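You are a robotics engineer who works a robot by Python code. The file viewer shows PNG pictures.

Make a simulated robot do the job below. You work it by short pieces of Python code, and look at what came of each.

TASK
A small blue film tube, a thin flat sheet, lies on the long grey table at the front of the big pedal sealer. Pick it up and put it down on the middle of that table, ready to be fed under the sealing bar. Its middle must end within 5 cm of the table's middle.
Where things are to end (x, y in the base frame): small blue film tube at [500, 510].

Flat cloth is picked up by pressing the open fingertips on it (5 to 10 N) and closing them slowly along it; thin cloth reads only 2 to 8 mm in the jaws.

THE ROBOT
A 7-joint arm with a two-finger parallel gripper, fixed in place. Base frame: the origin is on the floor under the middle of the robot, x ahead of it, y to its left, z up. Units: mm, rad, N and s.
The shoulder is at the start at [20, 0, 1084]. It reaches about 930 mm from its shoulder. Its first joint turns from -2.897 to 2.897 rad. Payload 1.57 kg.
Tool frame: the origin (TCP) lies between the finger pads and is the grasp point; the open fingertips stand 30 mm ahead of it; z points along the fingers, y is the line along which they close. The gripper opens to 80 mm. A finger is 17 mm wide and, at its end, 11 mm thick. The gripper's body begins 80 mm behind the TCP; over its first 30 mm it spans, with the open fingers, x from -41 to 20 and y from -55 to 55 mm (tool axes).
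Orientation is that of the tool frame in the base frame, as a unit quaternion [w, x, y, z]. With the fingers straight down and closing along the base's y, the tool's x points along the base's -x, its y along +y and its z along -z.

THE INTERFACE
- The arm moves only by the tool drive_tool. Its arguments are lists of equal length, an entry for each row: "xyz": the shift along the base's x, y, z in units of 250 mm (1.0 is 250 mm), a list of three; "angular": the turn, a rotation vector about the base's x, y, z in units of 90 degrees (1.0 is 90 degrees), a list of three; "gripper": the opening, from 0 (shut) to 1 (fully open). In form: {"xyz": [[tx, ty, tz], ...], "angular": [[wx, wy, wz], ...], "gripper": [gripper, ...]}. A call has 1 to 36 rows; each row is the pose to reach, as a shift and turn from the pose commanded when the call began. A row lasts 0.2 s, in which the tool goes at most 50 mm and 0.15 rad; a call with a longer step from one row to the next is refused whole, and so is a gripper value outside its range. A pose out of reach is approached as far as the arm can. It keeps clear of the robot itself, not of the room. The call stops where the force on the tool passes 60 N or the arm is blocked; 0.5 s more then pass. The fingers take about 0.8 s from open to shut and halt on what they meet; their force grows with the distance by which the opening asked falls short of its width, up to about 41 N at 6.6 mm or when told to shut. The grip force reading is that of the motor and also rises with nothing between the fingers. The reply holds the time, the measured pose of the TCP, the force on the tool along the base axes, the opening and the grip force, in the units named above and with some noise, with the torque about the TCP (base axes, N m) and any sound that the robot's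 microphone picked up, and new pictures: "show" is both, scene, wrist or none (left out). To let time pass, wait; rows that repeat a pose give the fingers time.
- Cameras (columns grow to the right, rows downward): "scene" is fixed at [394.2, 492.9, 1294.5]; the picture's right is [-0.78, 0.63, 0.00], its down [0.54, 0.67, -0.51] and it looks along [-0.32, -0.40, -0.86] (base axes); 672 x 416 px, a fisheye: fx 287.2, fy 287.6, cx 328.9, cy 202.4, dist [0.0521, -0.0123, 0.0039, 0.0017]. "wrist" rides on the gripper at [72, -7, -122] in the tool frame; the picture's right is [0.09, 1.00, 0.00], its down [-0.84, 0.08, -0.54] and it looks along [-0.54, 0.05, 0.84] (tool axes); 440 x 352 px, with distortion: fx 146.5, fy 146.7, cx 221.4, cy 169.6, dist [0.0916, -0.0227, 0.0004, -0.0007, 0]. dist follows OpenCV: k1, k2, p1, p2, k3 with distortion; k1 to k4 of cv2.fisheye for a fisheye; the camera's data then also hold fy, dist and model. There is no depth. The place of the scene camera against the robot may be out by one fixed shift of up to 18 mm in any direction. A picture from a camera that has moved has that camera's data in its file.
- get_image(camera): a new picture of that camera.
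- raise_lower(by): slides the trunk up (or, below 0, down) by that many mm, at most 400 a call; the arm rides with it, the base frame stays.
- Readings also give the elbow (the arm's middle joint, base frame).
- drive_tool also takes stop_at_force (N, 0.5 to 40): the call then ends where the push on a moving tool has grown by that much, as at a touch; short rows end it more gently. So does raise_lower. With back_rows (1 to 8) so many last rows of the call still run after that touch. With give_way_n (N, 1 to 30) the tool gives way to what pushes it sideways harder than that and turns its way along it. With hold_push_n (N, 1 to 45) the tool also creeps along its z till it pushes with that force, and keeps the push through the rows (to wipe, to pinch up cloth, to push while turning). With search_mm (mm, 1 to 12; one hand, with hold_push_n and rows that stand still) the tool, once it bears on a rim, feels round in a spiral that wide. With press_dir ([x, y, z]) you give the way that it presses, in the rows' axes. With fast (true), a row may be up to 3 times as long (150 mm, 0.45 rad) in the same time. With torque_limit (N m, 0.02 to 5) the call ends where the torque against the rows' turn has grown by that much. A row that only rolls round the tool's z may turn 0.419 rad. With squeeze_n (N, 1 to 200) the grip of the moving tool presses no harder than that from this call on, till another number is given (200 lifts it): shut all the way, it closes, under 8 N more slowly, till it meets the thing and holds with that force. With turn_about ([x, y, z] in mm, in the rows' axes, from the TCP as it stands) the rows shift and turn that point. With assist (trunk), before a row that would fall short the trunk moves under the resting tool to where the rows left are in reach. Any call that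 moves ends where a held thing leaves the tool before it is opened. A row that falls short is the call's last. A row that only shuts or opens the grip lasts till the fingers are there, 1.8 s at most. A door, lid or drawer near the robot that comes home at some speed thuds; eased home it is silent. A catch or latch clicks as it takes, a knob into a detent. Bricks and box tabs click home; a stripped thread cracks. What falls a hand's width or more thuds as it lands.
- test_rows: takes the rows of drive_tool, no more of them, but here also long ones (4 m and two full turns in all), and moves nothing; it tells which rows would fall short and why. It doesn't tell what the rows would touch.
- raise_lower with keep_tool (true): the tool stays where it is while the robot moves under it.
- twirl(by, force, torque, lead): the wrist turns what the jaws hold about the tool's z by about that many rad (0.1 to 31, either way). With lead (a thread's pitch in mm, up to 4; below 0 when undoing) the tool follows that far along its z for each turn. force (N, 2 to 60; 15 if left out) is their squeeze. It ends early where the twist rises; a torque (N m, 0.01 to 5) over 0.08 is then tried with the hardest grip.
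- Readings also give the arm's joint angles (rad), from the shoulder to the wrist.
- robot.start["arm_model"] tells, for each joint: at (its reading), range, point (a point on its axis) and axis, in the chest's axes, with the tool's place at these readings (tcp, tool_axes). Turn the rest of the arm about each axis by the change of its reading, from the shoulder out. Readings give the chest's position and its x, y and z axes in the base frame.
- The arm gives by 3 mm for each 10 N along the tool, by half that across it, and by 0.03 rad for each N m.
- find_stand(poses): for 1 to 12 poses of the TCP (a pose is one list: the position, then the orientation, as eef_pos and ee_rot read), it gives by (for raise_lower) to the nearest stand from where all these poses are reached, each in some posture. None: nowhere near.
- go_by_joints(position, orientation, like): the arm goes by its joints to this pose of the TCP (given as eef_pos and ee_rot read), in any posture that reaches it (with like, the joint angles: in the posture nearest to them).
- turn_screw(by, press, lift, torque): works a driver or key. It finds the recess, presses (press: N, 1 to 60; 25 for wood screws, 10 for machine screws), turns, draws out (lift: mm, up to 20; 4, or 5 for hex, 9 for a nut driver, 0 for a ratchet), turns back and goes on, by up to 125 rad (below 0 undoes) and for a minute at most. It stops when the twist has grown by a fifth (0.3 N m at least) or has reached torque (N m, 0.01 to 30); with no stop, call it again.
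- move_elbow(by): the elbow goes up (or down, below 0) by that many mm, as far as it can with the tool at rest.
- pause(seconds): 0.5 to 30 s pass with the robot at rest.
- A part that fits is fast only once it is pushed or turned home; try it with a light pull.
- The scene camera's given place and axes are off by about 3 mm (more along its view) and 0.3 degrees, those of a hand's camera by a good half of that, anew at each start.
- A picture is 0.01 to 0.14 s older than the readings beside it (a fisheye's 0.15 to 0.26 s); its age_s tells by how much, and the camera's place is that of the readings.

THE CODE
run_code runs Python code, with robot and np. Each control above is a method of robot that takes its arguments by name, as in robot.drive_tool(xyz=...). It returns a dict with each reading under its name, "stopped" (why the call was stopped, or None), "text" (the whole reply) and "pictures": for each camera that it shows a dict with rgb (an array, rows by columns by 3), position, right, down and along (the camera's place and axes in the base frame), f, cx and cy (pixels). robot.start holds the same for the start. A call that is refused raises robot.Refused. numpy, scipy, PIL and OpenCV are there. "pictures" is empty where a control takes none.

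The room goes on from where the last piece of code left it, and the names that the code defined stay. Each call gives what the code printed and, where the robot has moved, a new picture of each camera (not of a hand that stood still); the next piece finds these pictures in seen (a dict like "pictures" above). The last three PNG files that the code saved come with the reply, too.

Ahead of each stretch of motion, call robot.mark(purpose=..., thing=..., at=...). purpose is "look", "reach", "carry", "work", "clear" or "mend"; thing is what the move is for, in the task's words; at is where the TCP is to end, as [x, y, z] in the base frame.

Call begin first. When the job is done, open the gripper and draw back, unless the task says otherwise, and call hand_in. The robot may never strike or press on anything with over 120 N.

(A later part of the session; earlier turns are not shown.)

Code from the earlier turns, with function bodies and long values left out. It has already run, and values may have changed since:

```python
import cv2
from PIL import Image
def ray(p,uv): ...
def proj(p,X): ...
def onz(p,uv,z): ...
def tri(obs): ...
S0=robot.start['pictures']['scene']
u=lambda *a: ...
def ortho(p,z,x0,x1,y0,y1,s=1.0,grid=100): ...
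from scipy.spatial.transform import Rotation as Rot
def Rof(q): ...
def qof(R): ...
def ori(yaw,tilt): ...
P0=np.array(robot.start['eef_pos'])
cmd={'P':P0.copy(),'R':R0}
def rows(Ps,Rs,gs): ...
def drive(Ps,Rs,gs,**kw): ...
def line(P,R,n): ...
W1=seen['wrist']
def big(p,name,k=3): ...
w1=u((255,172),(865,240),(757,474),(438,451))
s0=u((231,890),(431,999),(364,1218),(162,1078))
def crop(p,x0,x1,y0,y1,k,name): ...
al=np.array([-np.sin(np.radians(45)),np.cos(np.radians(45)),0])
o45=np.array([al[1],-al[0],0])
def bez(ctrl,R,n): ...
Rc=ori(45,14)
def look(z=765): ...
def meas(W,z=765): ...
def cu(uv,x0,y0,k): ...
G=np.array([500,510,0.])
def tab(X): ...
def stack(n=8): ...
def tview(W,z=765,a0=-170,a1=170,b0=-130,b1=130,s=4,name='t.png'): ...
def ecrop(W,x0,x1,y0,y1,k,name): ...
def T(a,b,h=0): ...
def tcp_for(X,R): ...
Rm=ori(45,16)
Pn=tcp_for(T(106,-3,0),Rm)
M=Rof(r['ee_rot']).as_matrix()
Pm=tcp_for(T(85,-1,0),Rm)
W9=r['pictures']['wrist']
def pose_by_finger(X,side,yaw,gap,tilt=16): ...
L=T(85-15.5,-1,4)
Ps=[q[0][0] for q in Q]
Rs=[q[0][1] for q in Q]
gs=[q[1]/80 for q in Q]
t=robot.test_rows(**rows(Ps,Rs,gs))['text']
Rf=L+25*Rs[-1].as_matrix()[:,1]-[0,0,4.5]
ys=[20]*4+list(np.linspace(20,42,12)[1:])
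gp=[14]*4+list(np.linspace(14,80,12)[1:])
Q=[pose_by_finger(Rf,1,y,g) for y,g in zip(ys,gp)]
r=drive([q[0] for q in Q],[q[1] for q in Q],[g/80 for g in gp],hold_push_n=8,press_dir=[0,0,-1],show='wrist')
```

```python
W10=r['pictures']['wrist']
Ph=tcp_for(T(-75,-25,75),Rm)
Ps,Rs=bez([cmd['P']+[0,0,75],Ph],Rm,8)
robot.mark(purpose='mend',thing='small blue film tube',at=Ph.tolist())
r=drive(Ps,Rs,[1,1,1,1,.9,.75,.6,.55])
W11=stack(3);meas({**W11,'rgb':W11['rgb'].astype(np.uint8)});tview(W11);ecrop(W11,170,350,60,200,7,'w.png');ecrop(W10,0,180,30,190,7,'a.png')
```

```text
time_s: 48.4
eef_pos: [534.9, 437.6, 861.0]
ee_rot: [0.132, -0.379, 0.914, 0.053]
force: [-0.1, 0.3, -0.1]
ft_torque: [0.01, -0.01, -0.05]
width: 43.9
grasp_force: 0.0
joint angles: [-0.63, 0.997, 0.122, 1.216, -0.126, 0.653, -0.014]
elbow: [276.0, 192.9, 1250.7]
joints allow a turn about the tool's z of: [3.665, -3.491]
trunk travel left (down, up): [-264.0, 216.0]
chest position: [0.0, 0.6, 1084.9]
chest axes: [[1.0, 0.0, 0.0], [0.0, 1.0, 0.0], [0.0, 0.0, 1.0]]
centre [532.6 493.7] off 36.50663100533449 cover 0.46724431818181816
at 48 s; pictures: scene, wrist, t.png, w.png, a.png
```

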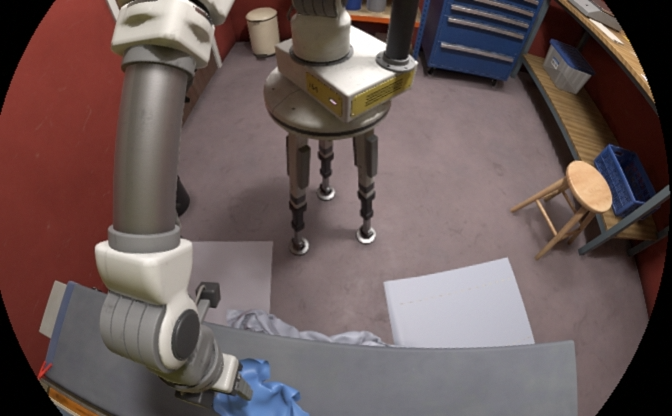

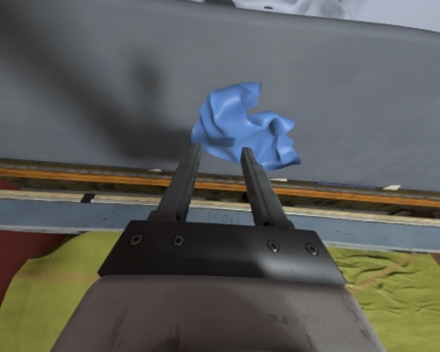

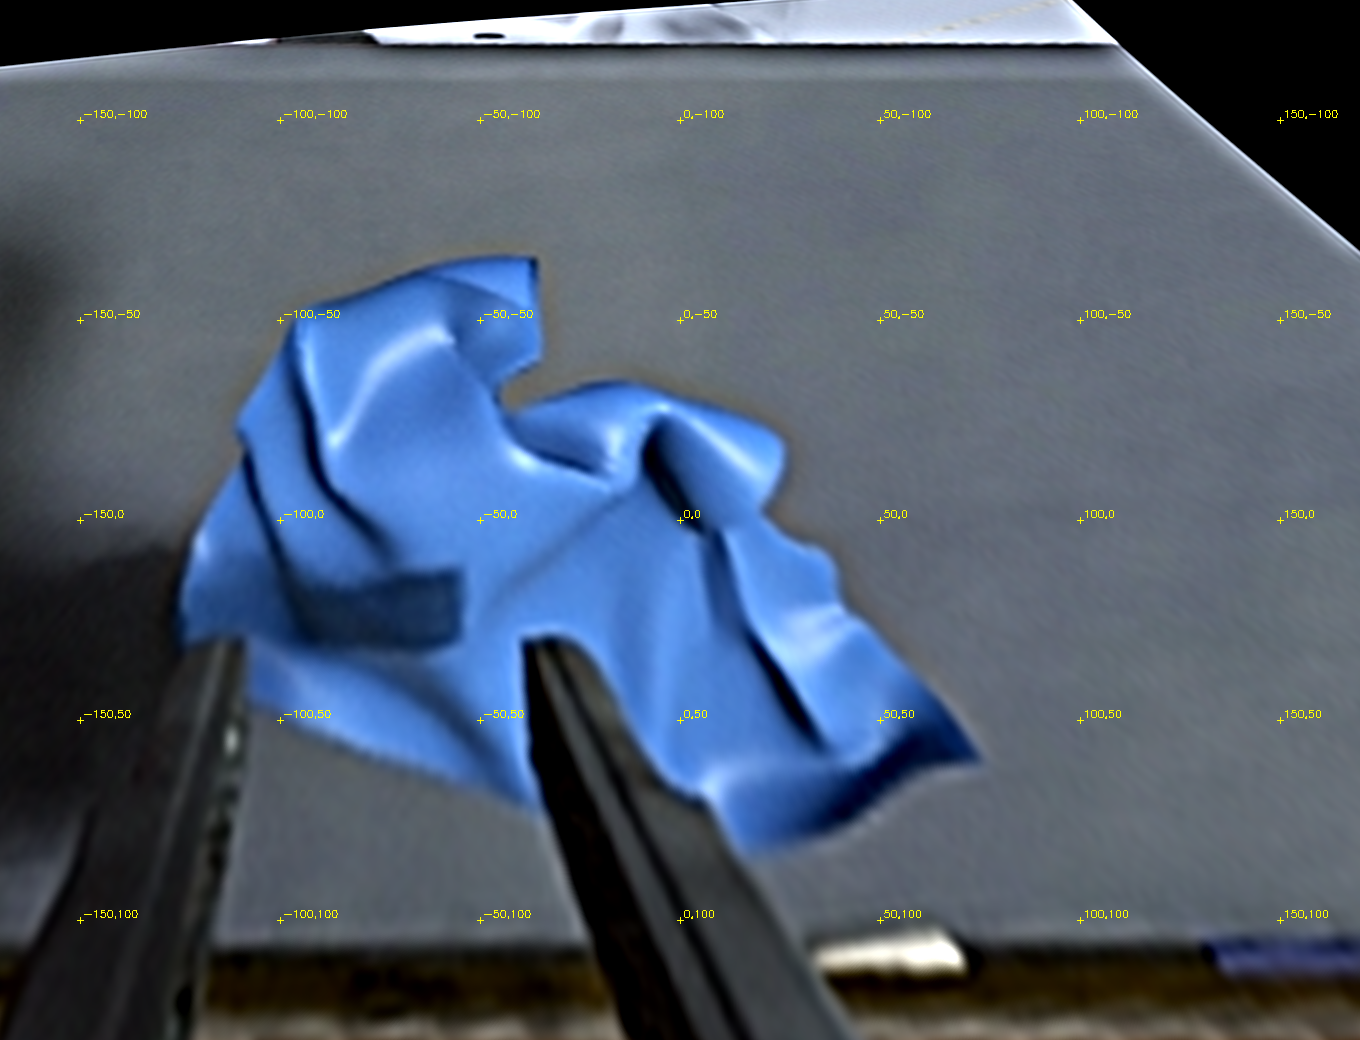

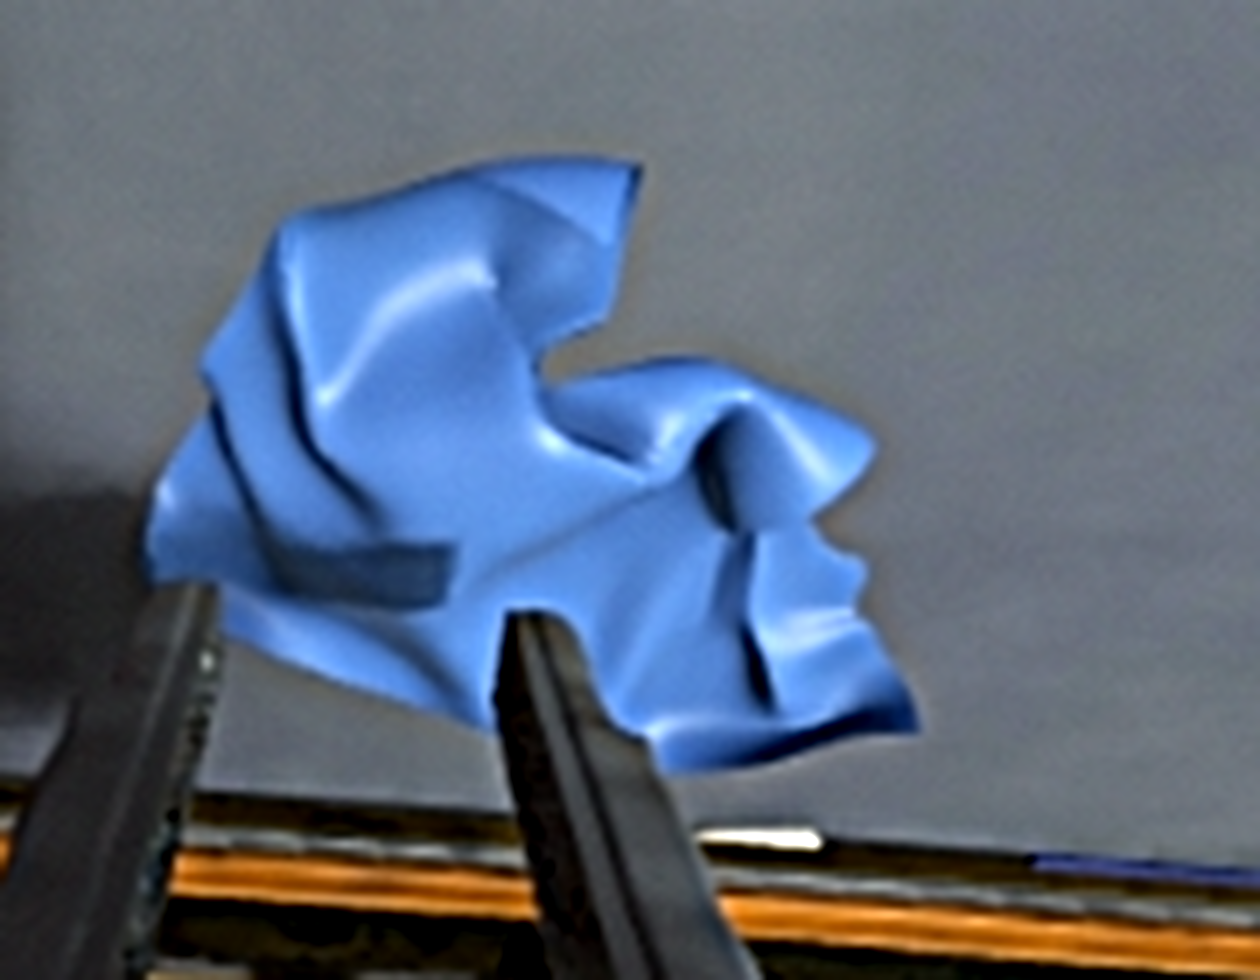

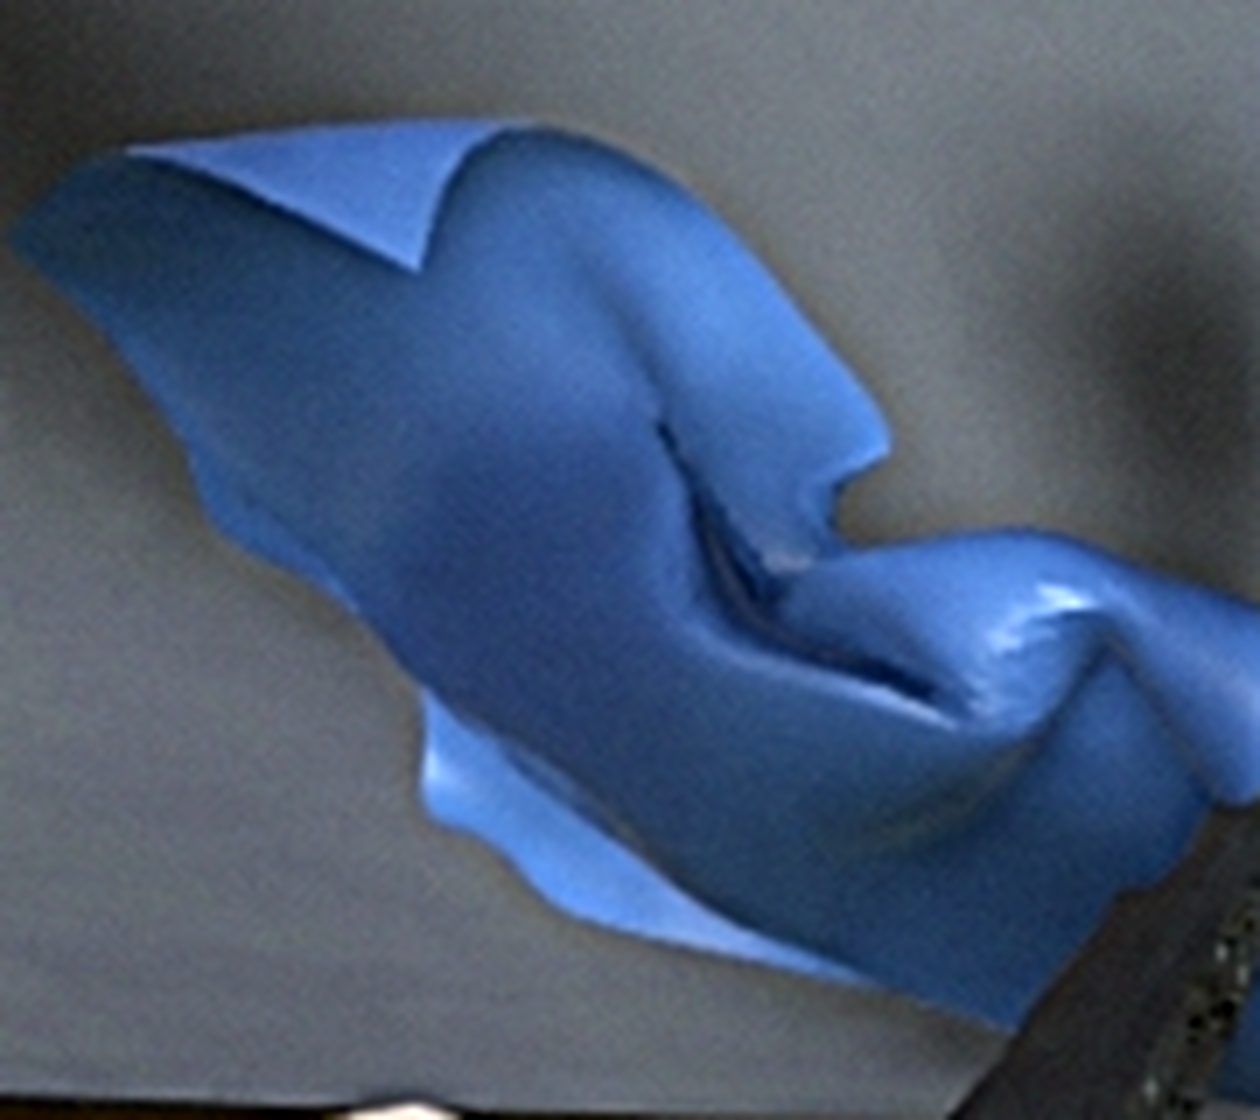

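```python
c=onz(W1,w1,760.3);d=ray(S0,s0);A=np.zeros((3,3));b=np.zeros(3)
obs=list(zip(c,d))+list(zip([P0+[-8.5,51,-30],P0+[8.5,51,-30]],ray(S0,u((847,934),(808,961)))))
for X,dd in obs:
    M=np.eye(3)-np.outer(dd,dd);A+=M;b+=M@X
Spos=np.linalg.solve(A,b);print(Spos-S0['position'])
Ss=[robot.get_image(camera='scene')['pictures']['scene'] for i in range(3)]
S11=dict(Ss[0]);S11['rgb']=np.mean([s['rgb'] for s in Ss],0);S11['position']=Spos
ecrop(S11,200,320,346,416,11,'c.png')
im=np.array(Image.open('c.png'))
for uv in [(290,220),(203,365),(322,405),(160,490),(640,165),(545,440),(875,445)]:
    for h in (0,10,20,30,40):
        X=onz(W11,cu(uv,170,60,7),760+h)[0];q=(proj(S11,X)[0]-[200,346]+.5)*11
        cv2.circle(im,(int(q[0]),int(q[1])),3,(255,255 if h else 0,0),-1)
    print(uv,[tab(onz(W11,cu(uv,170,60,7),760+h)[0]) for h in (15,25,35)])
Image.fromarray(im).save('c.png')
```

```text
[  0.4  -0.1 -11. ]
(290, 220) [array([-93.6, -55.8,  15. ]), array([-93. , -59.8,  25. ]), array([-92.4, -63.8,  35. ])]
(203, 365) [array([-109. ,  -29.4,   15. ]), array([-107.5,  -34.9,   25. ]), array([-106.1,  -40.3,   35. ])]
(322, 405) [array([-86.6, -24. ,  15. ]), array([-86.4, -29.7,  25. ]), array([-86.1, -35.5,  35. ])]
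(160, 490) [array([-118.8,   -1.6,   15. ]), array([-116.8,   -8.6,   25. ]), array([-114.8,  -15.5,   35. ])]
(640, 165) [array([-38.8, -68.9,  15. ]), array([-41.2, -72.2,  25. ]), array([-43.6, -75.4,  35. ])]
(545, 440) [array([-42.7, -21.1,  15. ]), array([-44.9, -27. ,  25. ]), array([-47.1, -32.9,  35. ])]
(875, 445) [array([ 19.9, -25.6,  15. ]), array([ 14.2, -31.2,  25. ]), array([  8.6, -36.9,  35. ])]
at 48 s; pictures: c.png
```

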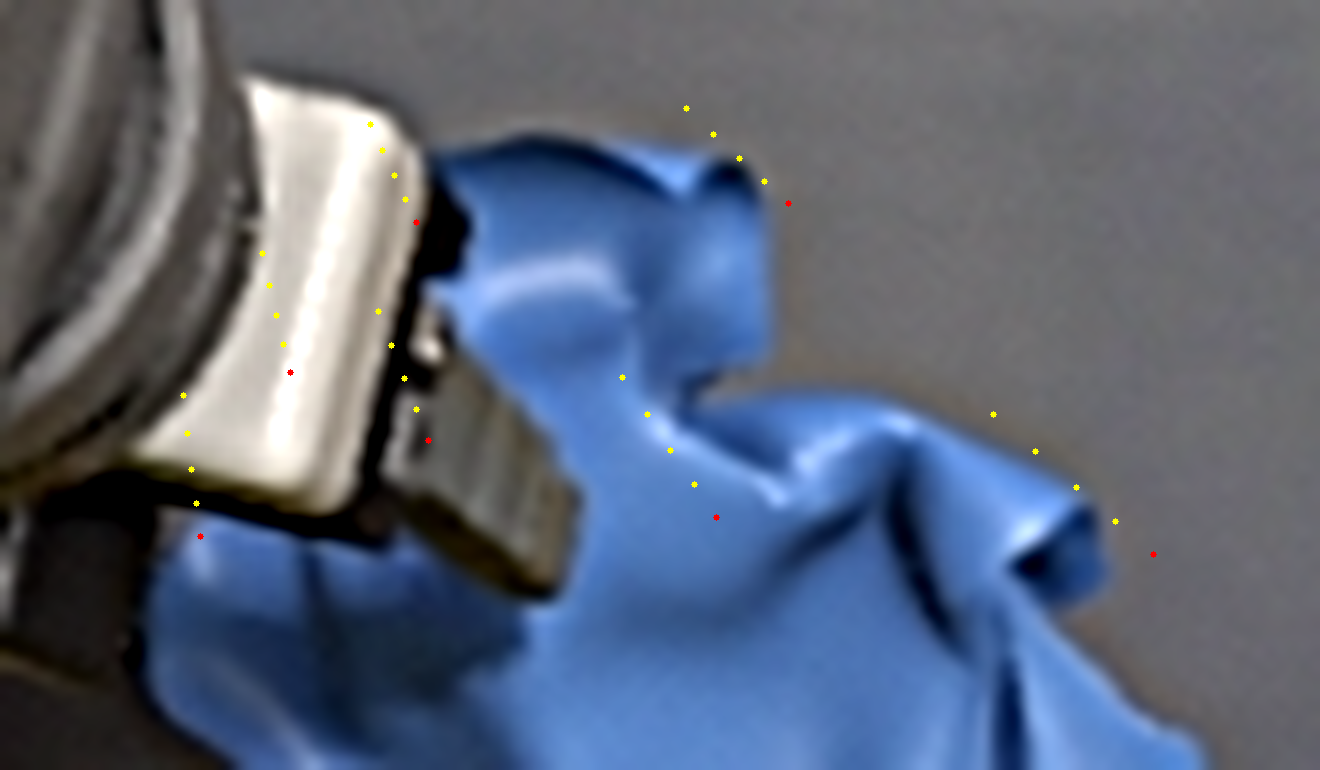

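```python
Rl=Rot.from_rotvec(o45*np.radians(45))*ori(45,14);zl=Rl.as_matrix()[:,2]
Pk=T(-88,-38,26)-30*zl
Ps,Rs=bez([Pk-75*zl,Pk-40*zl],Rl,10)
t=robot.test_rows(**rows(Ps+[Pk,T(-20,0,240)-30*zl,T(110,0,240)-30*zl,T(-100,0,14)-30*zl,T(-130,0,50)-30*zl],Rs+[Rl]*5,[1]*15))['text'];print(t)
if 'every row' in t:
    robot.mark(purpose='mend',thing='small blue film tube',at=Pk.tolist())
    r=drive(Ps,Rs,[.5]*10)
    W12=stack(3);ecrop(W12,170,350,60,200,7,'w.png')
    S12=robot.get_image(camera='scene')['pictures']['scene'];S12['position']=Spos;ecrop(S12,190,320,346,416,10,'c.png')
```

```text
would fall short: row 15 (row 15: the arm is stretched; short by 12.0 mm and 0.0 rad; the last pose is in reach with the trunk moved by -50.0 mm; with assist the robot looks for a place from which the rows are in reach)
at 48 s; pictures: scene, wrist
```

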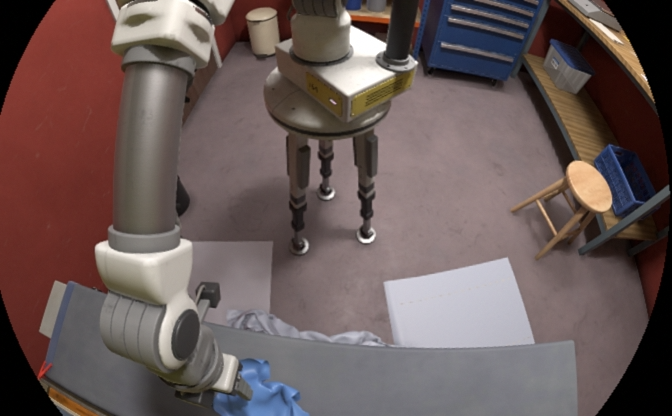

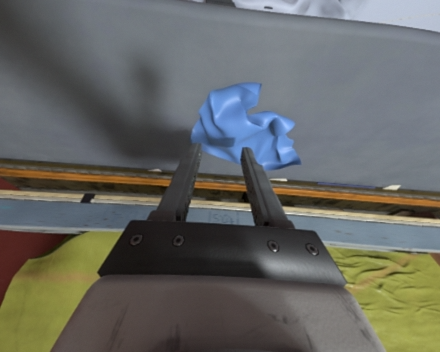

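```python
Rl=Rot.from_rotvec(o45*np.radians(43))*ori(45,19);zl=Rl.as_matrix()[:,2]
Pk=T(-88,-36,26)-30*zl
Ps,Rs=bez([Pk-75*zl,Pk-40*zl],Rl,10)
t=robot.test_rows(**rows(Ps+[Pk,T(-20,0,240)-30*zl,T(110,0,240)-30*zl,T(-100,0,14)-30*zl,T(-130,0,50)-30*zl],Rs+[Rl]*5,[1]*15))['text'];print(t)
if 'every row' in t:
    robot.mark(purpose='mend',thing='small blue film tube',at=Pk.tolist())
    r=drive(Ps,Rs,[.5]*10)
    W12=stack(3);ecrop(W12,170,350,60,200,7,'w.png')
    S12=robot.get_image(camera='scene')['pictures']['scene'];S12['position']=Spos;ecrop(S12,190,320,346,416,10,'c.png')
```

```text
every row is in reach
time_s: 50.9
eef_pos: [554.6, 373.6, 829.0]
ee_rot: [0.005, -0.296, 0.87, 0.394]
force: [-0.6, 0.2, 0.3]
ft_torque: [-0.02, 0.0, 0.01]
width: 40.3
grasp_force: 0.0
joint angles: [-0.035, 1.302, 0.663, 1.103, 0.227, 0.874, -0.548]
elbow: [374.0, 31.0, 1156.5]
joints allow a turn about the tool's z of: [3.84, -2.967]
trunk travel left (down, up): [-264.0, 216.0]
chest position: [0.0, 0.6, 1084.9]
chest axes: [[1.0, 0.0, 0.0], [0.0, 1.0, 0.0], [0.0, 0.0, 1.0]]
at 51 s; pictures: scene, wrist, w.png, c.png
```

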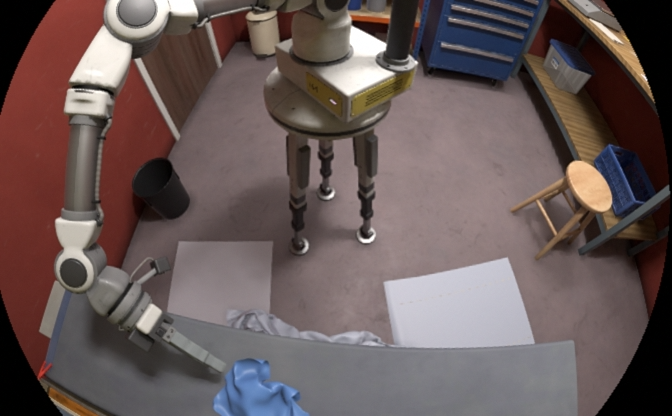

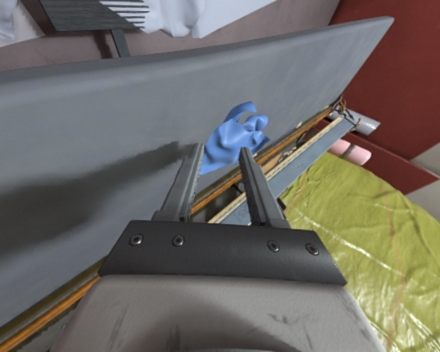

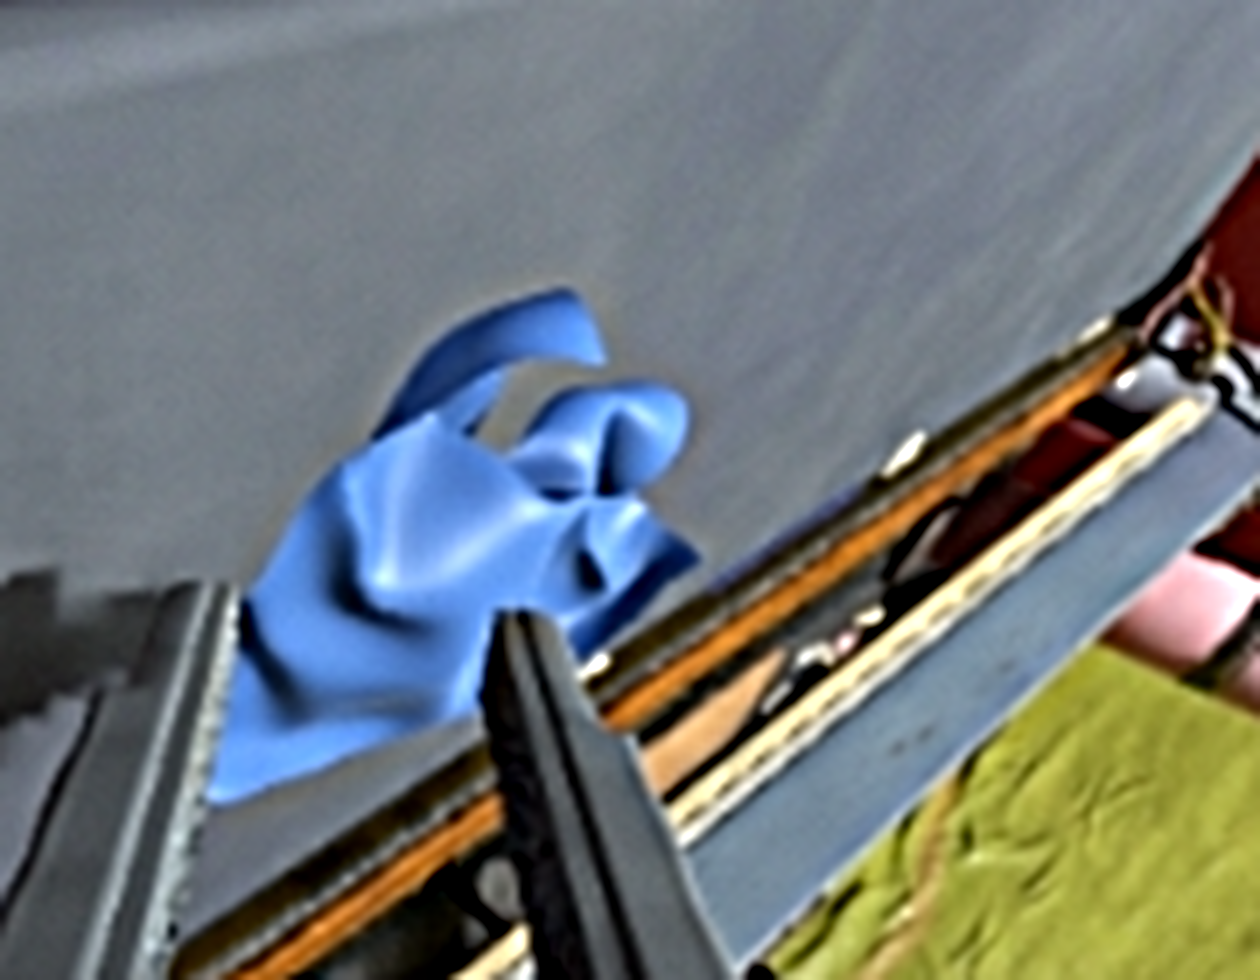

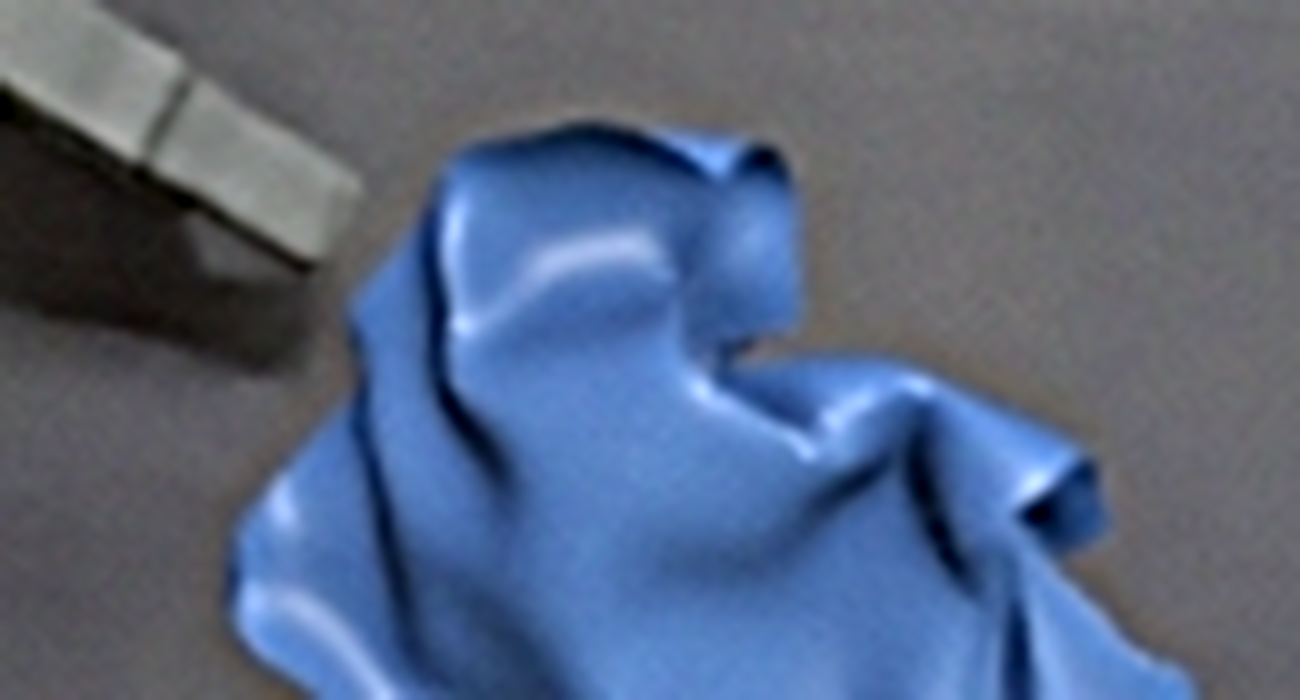

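```python
for a,b,c in [((290,220),(452,160),(345,465)),((203,365),(350,315),(243,597)),((322,405),(462,330),(380,585)),((160,490),(282,500),None),((480,175),(595,125),(432,412)),((610,243),(712,178),(605,362)),((545,440),(702,388),None),((875,445),(1090,458),None)]:
    obs=[(W11,cu(a,170,60,7)),(S12,cu(b,190,346,10))]+([(W12,cu(c,170,60,7))] if c else [])
    X,e=tri(obs);print(a,tab(X),np.array(e),'tool',Rl.inv().apply(X-Pk))
```

```text
(290, 220) [-94.2 -57.   20.7] [1.3 0.5 1.7] tool [19.8 -8.3 23. ]
(203, 365) [-110.2  -26.4   11.4] [1.1 0.4 0.7] tool [-10.4 -26.4  29.1]
(322, 405) [-86.7 -29.1  25.7] [1.  0.8 1.7] tool [-6.1  0.6 33.5]
(160, 490) [-122.6   11.8   -4.1] [0.1 0.1] tool [-45.6 -46.1  44.3]
(480, 175) [-69.7 -64.7  21. ] [6.1 3.6 7.9] tool [32.5  9.8 36.1]
(610, 243) [-45.2 -64.7  35.1] [0.6 1.2 0.7] tool [34.5 37.3 42.2]
(545, 440) [-44.7 -27.7  25.5] [0.5 0.5] tool [ 1.9 31.1 61.1]
(875, 445) [ 19.1 -25.9  16. ] [0.3 0.3] tool [ 16.7  71.4 109.5]
at 51 s; pictures: none, as the robot has not moved
```

```python
tp=lambda a,b,h:T(a,b,h)-30*zl
Ps,Rs=bez([tp(-106,-48,24),tp(-100,-47,25.5),tp(-84,-45,25.5)],Rl,7)
Ps+=[tp(-84+k*.6,-45,25.5-k*1.2) for k in (1,2,3,4,5,5)]
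robot.mark(purpose='mend',thing='small blue film tube',at=Ps[-1].tolist())
r=drive(Ps,[Rl]*13,[.5]*7+[.4,.3,.2,.1,0,0],show='both')
ecrop(r['pictures']['wrist'],170,350,60,200,6,'w.png');ecrop(r['pictures']['scene'],190,320,346,416,9,'c.png')
```

```text
time_s: 53.9
eef_pos: [533.1, 400.7, 796.4]
ee_rot: [0.003, -0.297, 0.871, 0.391]
force: [0.7, 0.7, 0.0]
ft_torque: [0.0, -0.04, -0.01]
width: 1.5
grasp_force: 21.9
joint angles: [-0.082, 1.349, 0.66, 1.121, 0.227, 0.792, -0.553]
elbow: [376.6, 50.6, 1138.6]
joints allow a turn about the tool's z of: [4.014, -2.967]
trunk travel left (down, up): [-264.0, 216.0]
chest position: [0.0, 0.6, 1084.9]
chest axes: [[1.0, 0.0, 0.0], [0.0, 1.0, -0.0001], [0.0, 0.0001, 1.0]]
at 54 s; pictures: scene, wrist, w.png, c.png
```

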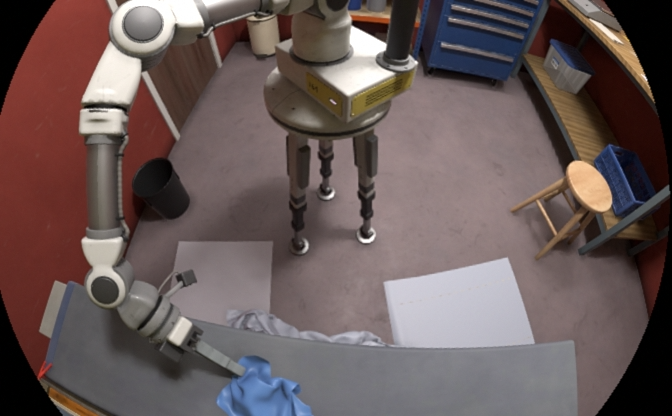

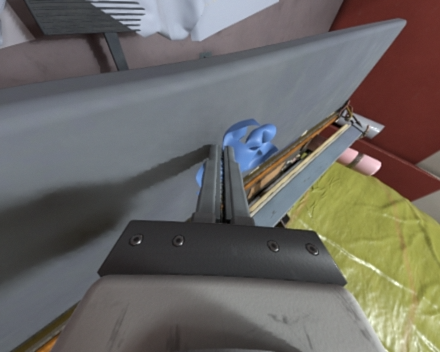

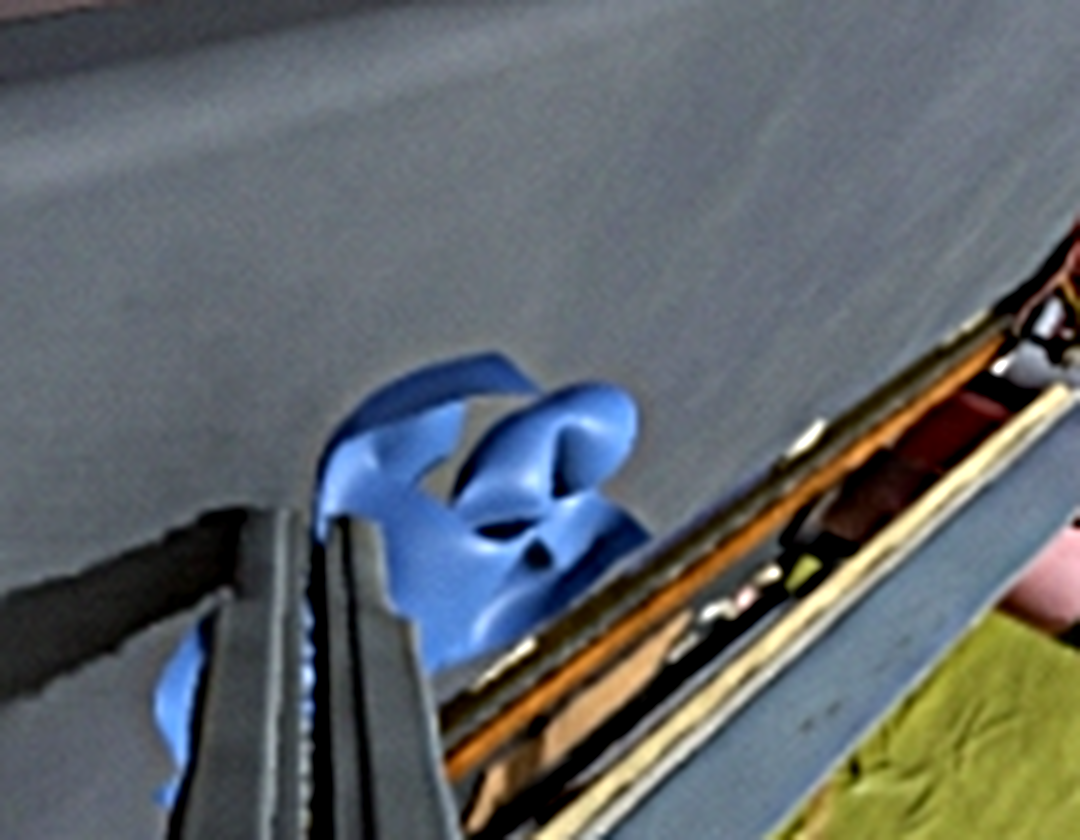

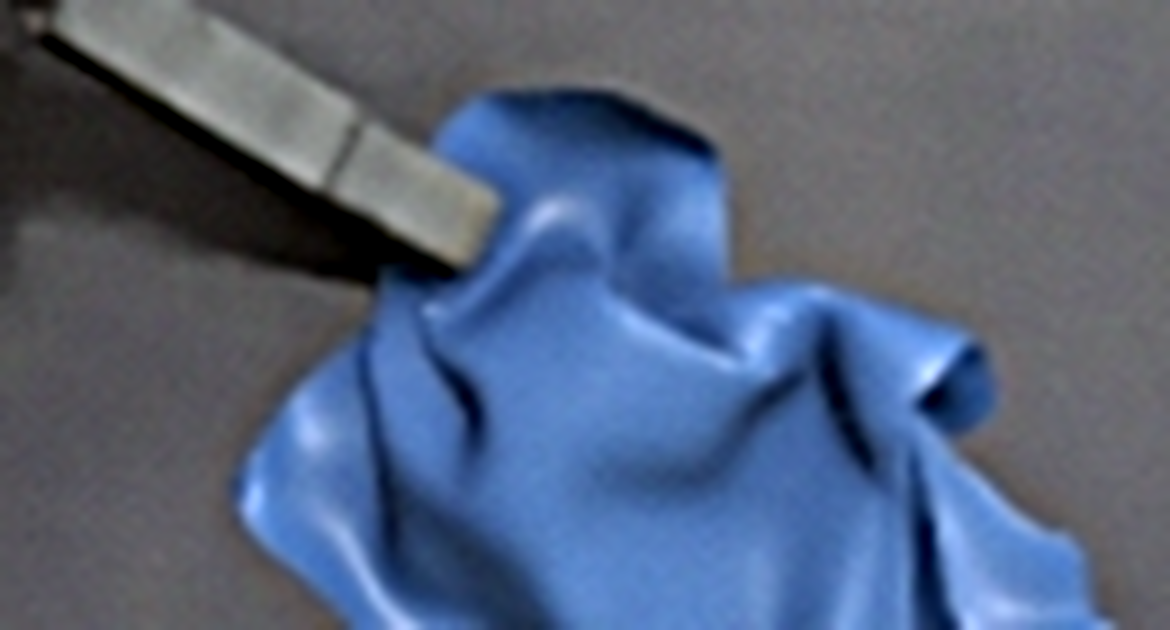

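```python
Ps,Rs=bez([tp(-60,-35,190),tp(70,-12,250)],Rl,12)
print(robot.test_rows(**rows(Ps,Rs,[0]*12))['text'])
robot.mark(purpose='mend',thing='small blue film tube',at=Ps[-1].tolist())
r=drive(Ps,Rs,[0]*12)
W13=stack(2);S13=robot.get_image(camera='scene')['pictures']['scene'];S13['position']=Spos
ecrop(W13,90,290,20,200,6,'w.png');ecrop(S13,260,440,316,416,7,'c.png')
```

```text
every row is in reach
time_s: 57.0
eef_pos: [451.8, 530.2, 1026.4]
ee_rot: [0.003, -0.297, 0.871, 0.391]
force: [-0.3, -0.9, 0.2]
ft_torque: [-0.02, -0.01, 0.01]
width: 1.5
grasp_force: 21.4
joint angles: [-0.309, 0.935, 0.681, 1.185, 0.284, 0.848, -0.145]
elbow: [305.5, 115.3, 1275.8]
joints allow a turn about the tool's z of: [3.491, -3.491]
trunk travel left (down, up): [-264.0, 216.0]
chest position: [0.0, 0.6, 1084.9]
chest axes: [[1.0, 0.0, 0.0], [0.0, 1.0, 0.0], [0.0, 0.0, 1.0]]
at 58 s; pictures: scene, wrist, w.png, c.png
```

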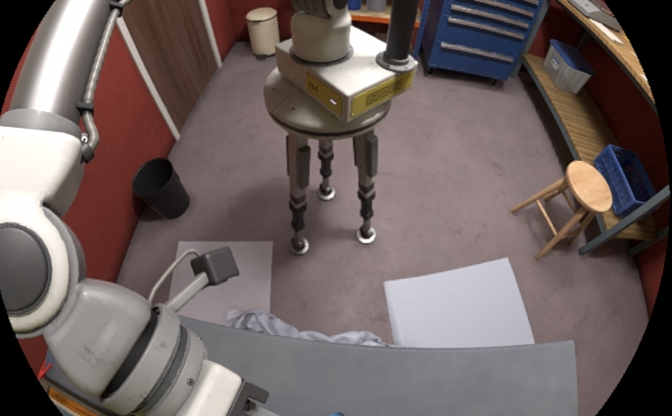

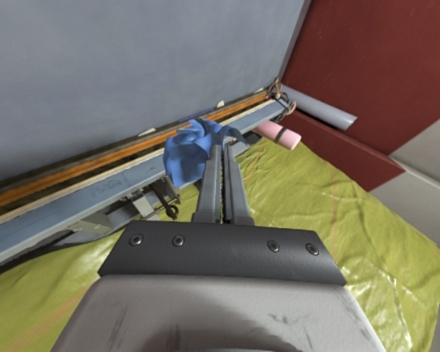

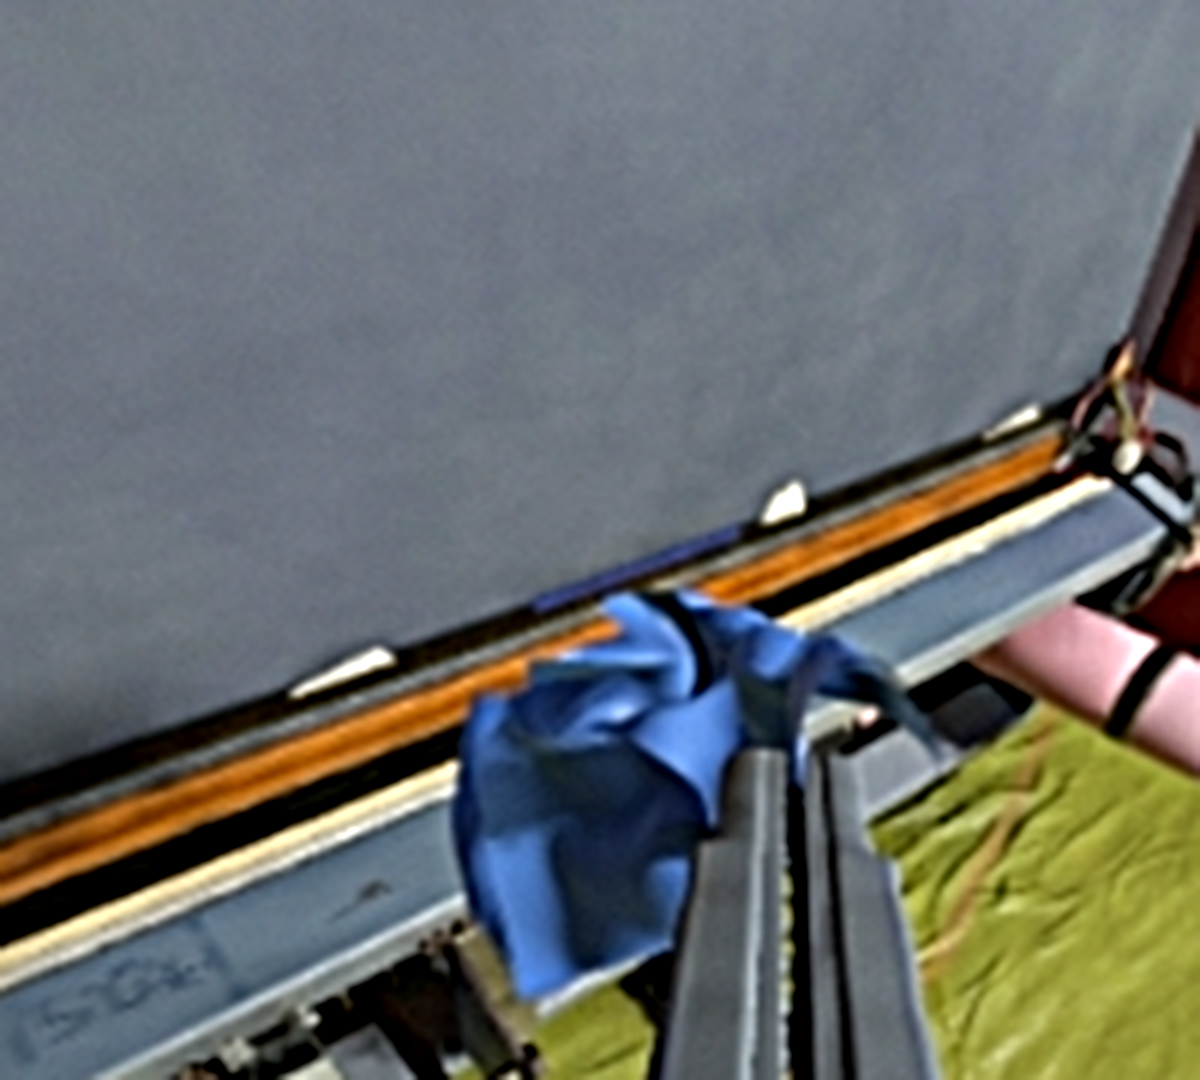

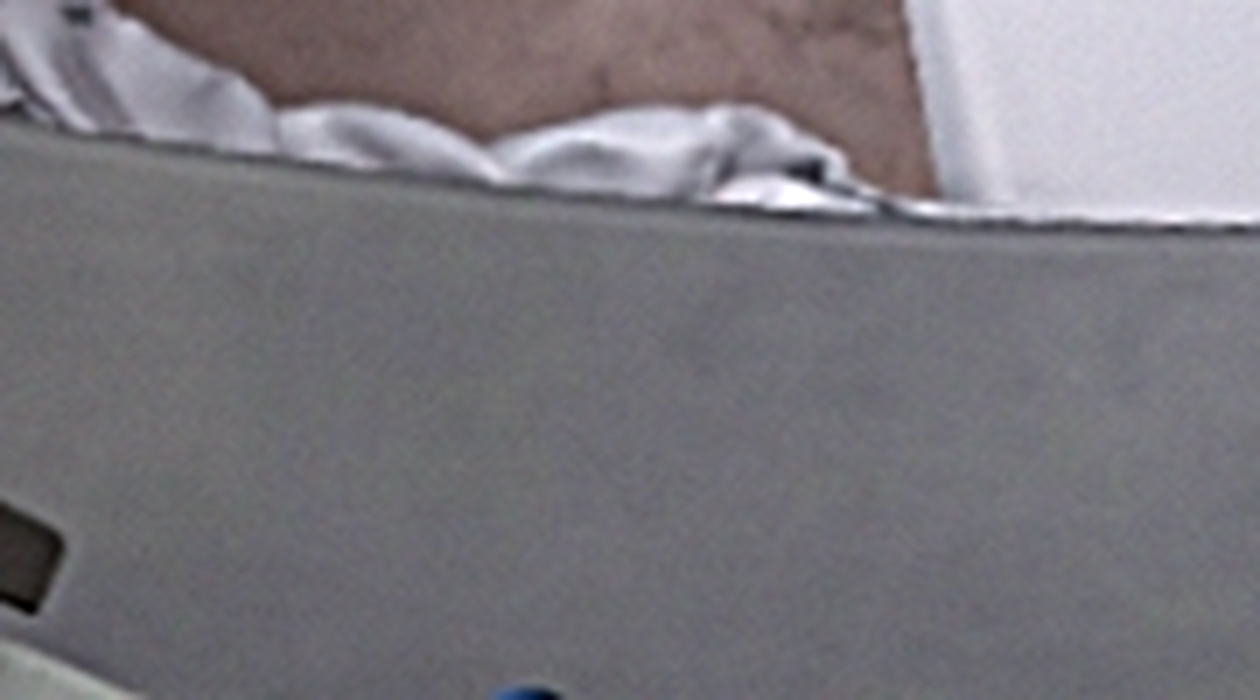

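```python
Ps,Rs=bez([tp(50,-48,130),tp(0,-45,45),tp(-56,-43,17)],Rl,13)
print(robot.test_rows(**rows(Ps,Rs,[0]*13))['text'])
robot.mark(purpose='carry',thing='small blue film tube',at=Ps[-1].tolist())
r=drive(Ps,Rs,[0]*13)
W14=stack(2);S14=robot.get_image(camera='scene')['pictures']['scene'];S14['position']=Spos
ecrop(W14,170,350,60,220,6,'w.png');tview(S14,775)
```

```text
every row is in reach
time_s: 64.4
eef_pos: [517.9, 418.0, 792.9]
ee_rot: [0.003, -0.297, 0.871, 0.391]
force: [0.8, 0.1, -0.6]
ft_torque: [0.01, 0.0, 0.0]
width: 1.5
grasp_force: 21.4
joint angles: [-0.106, 1.346, 0.668, 1.154, 0.23, 0.744, -0.539]
elbow: [374.8, 57.8, 1139.4]
joints allow a turn about the tool's z of: [4.014, -2.967]
trunk travel left (down, up): [-264.0, 216.0]
chest position: [0.0, 0.6, 1084.9]
chest axes: [[1.0, 0.0, 0.0], [0.0, 1.0, 0.0], [0.0, 0.0, 1.0]]
at 65 s; pictures: scene, wrist, w.png, t.png
```

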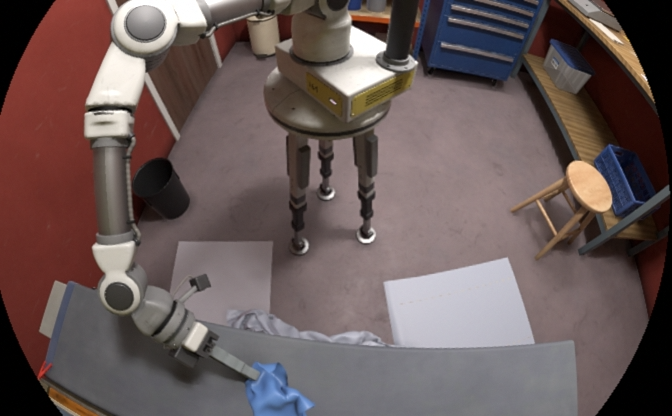

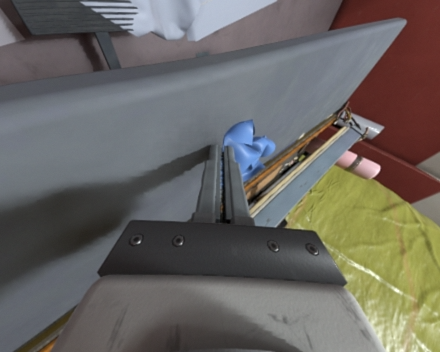

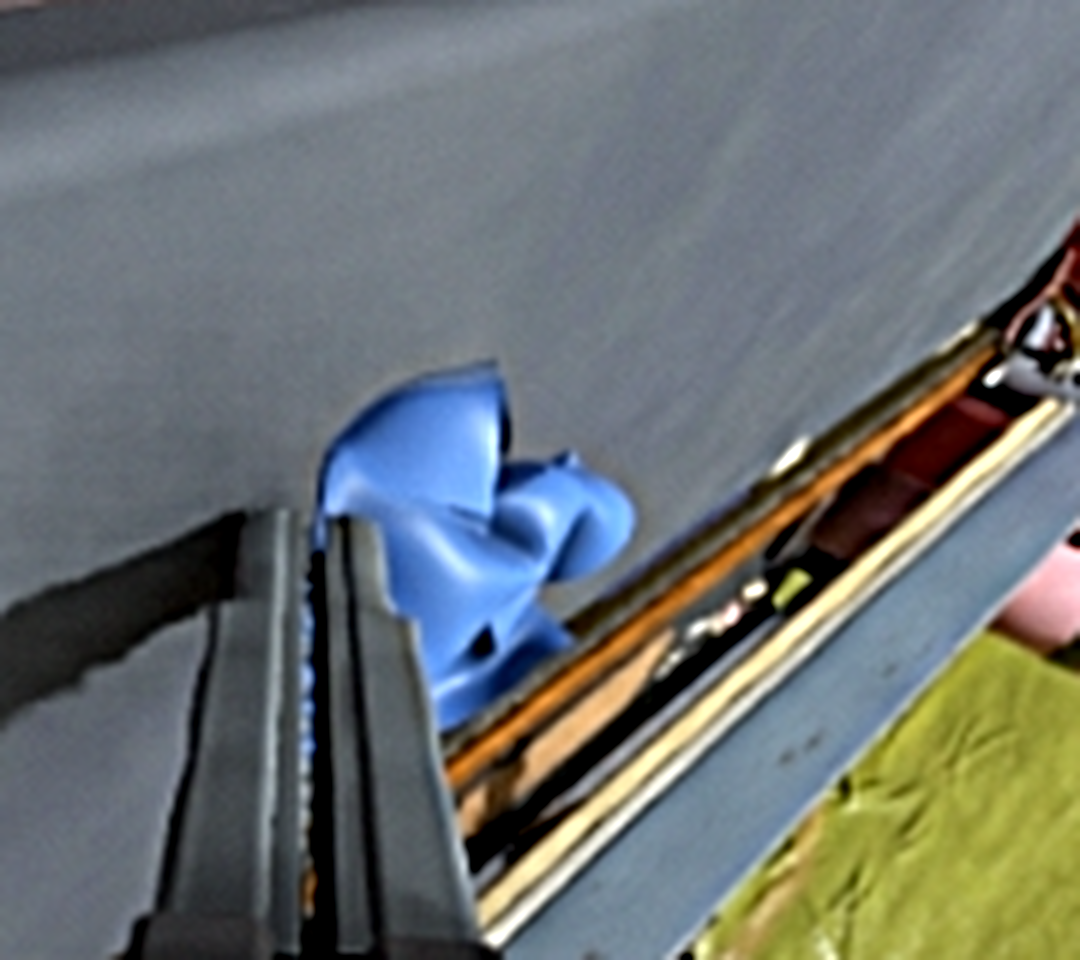

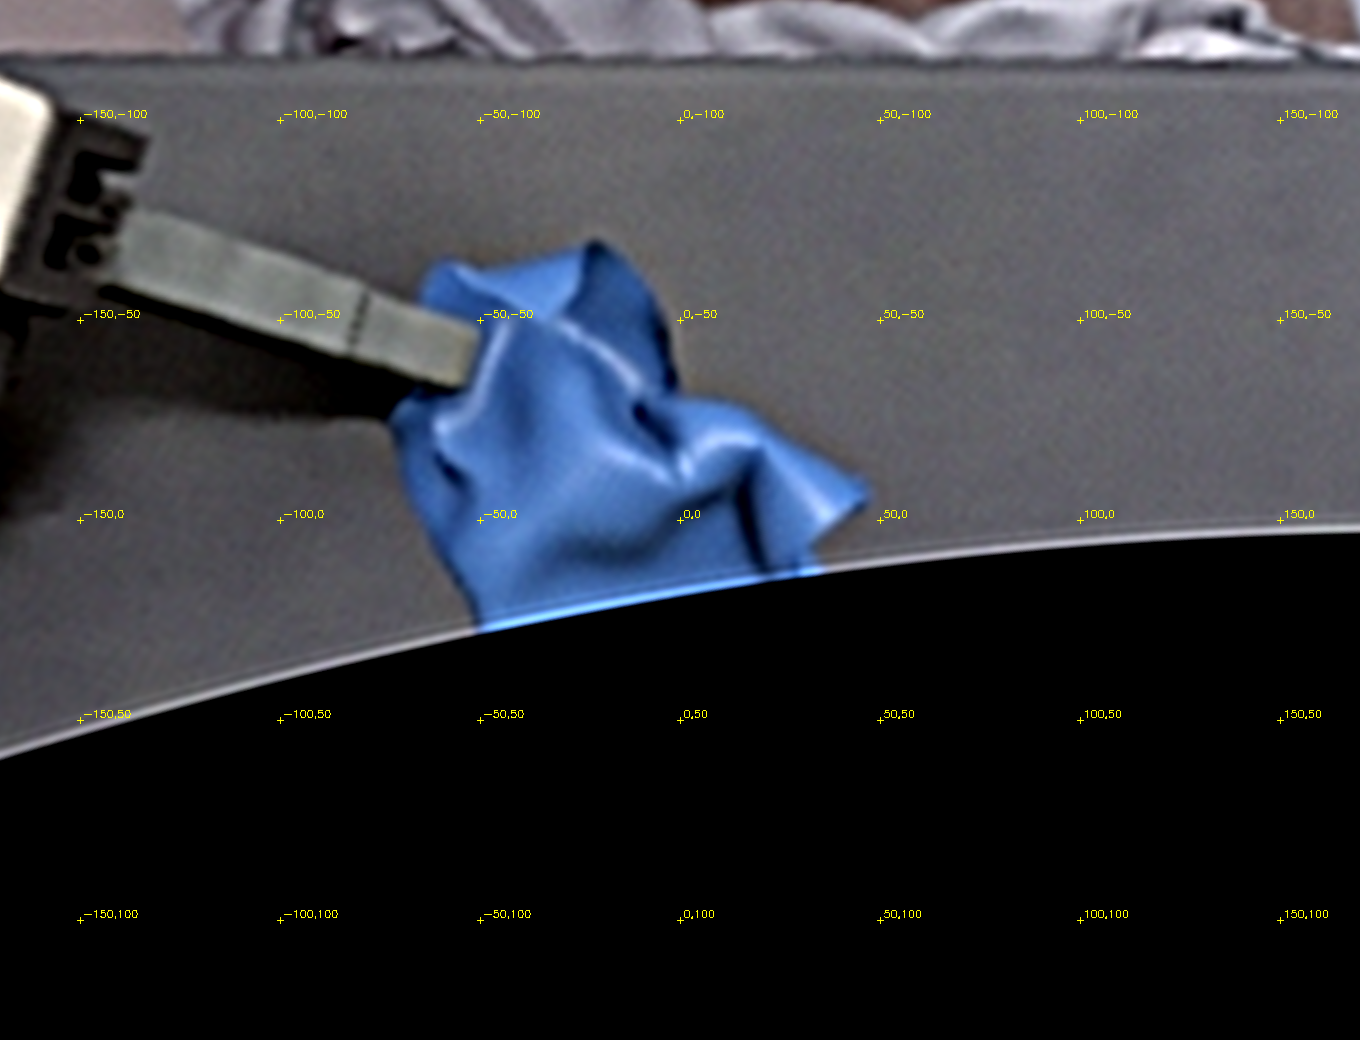

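```python
Pa_=cmd['P'].copy()
pre=[Pa_,Pa_,Pa_-8*zl-2*al,Pa_-22*zl-5*al,Pa_-42*zl-6*al]
Pc=np.array([482,484,900.])
cmd['P']=pre[-1];Ps,Rs=bez([pre[-1]+[0,0,60],Pc],Rc,9);cmd['P']=Pa_
Ps=pre+Ps;Rs=[Rl]*5+Rs;gs=[.22]*5+[.22,.3,.5,.75,1,1,1,1,1]
print(robot.test_rows(**rows(Ps,Rs,gs))['text'])
robot.mark(purpose='clear',thing='small blue film tube',at=Pc.tolist())
r=drive(Ps,Rs,gs)
W15=stack(4);meas({**W15,'rgb':W15['rgb'].astype(np.uint8)},775);tview(W15,775);ecrop(W15,160,285,65,180,9,'w.png')
```

```text
every row is in reach
time_s: 68.5
eef_pos: [480.1, 483.9, 894.9]
ee_rot: [0.114, -0.381, 0.916, 0.048]
force: [0.2, 0.3, 0.3]
ft_torque: [-0.04, 0.0, 0.04]
width: 79.7
grasp_force: 0.0
joint angles: [-0.747, 0.939, 0.113, 1.213, -0.14, 0.749, 0.108]
elbow: [244.1, 215.4, 1269.5]
joints allow a turn about the tool's z of: [3.491, -3.491]
trunk travel left (down, up): [-264.0, 216.0]
chest position: [0.0, 0.6, 1084.9]
chest axes: [[1.0, 0.0, 0.0], [0.0, 1.0, 0.0], [0.0, 0.0, 1.0]]
centre [513.  513.2] off 13.417586480907755 cover 0.3911931818181818
at 68 s; pictures: scene, wrist, t.png, w.png
```

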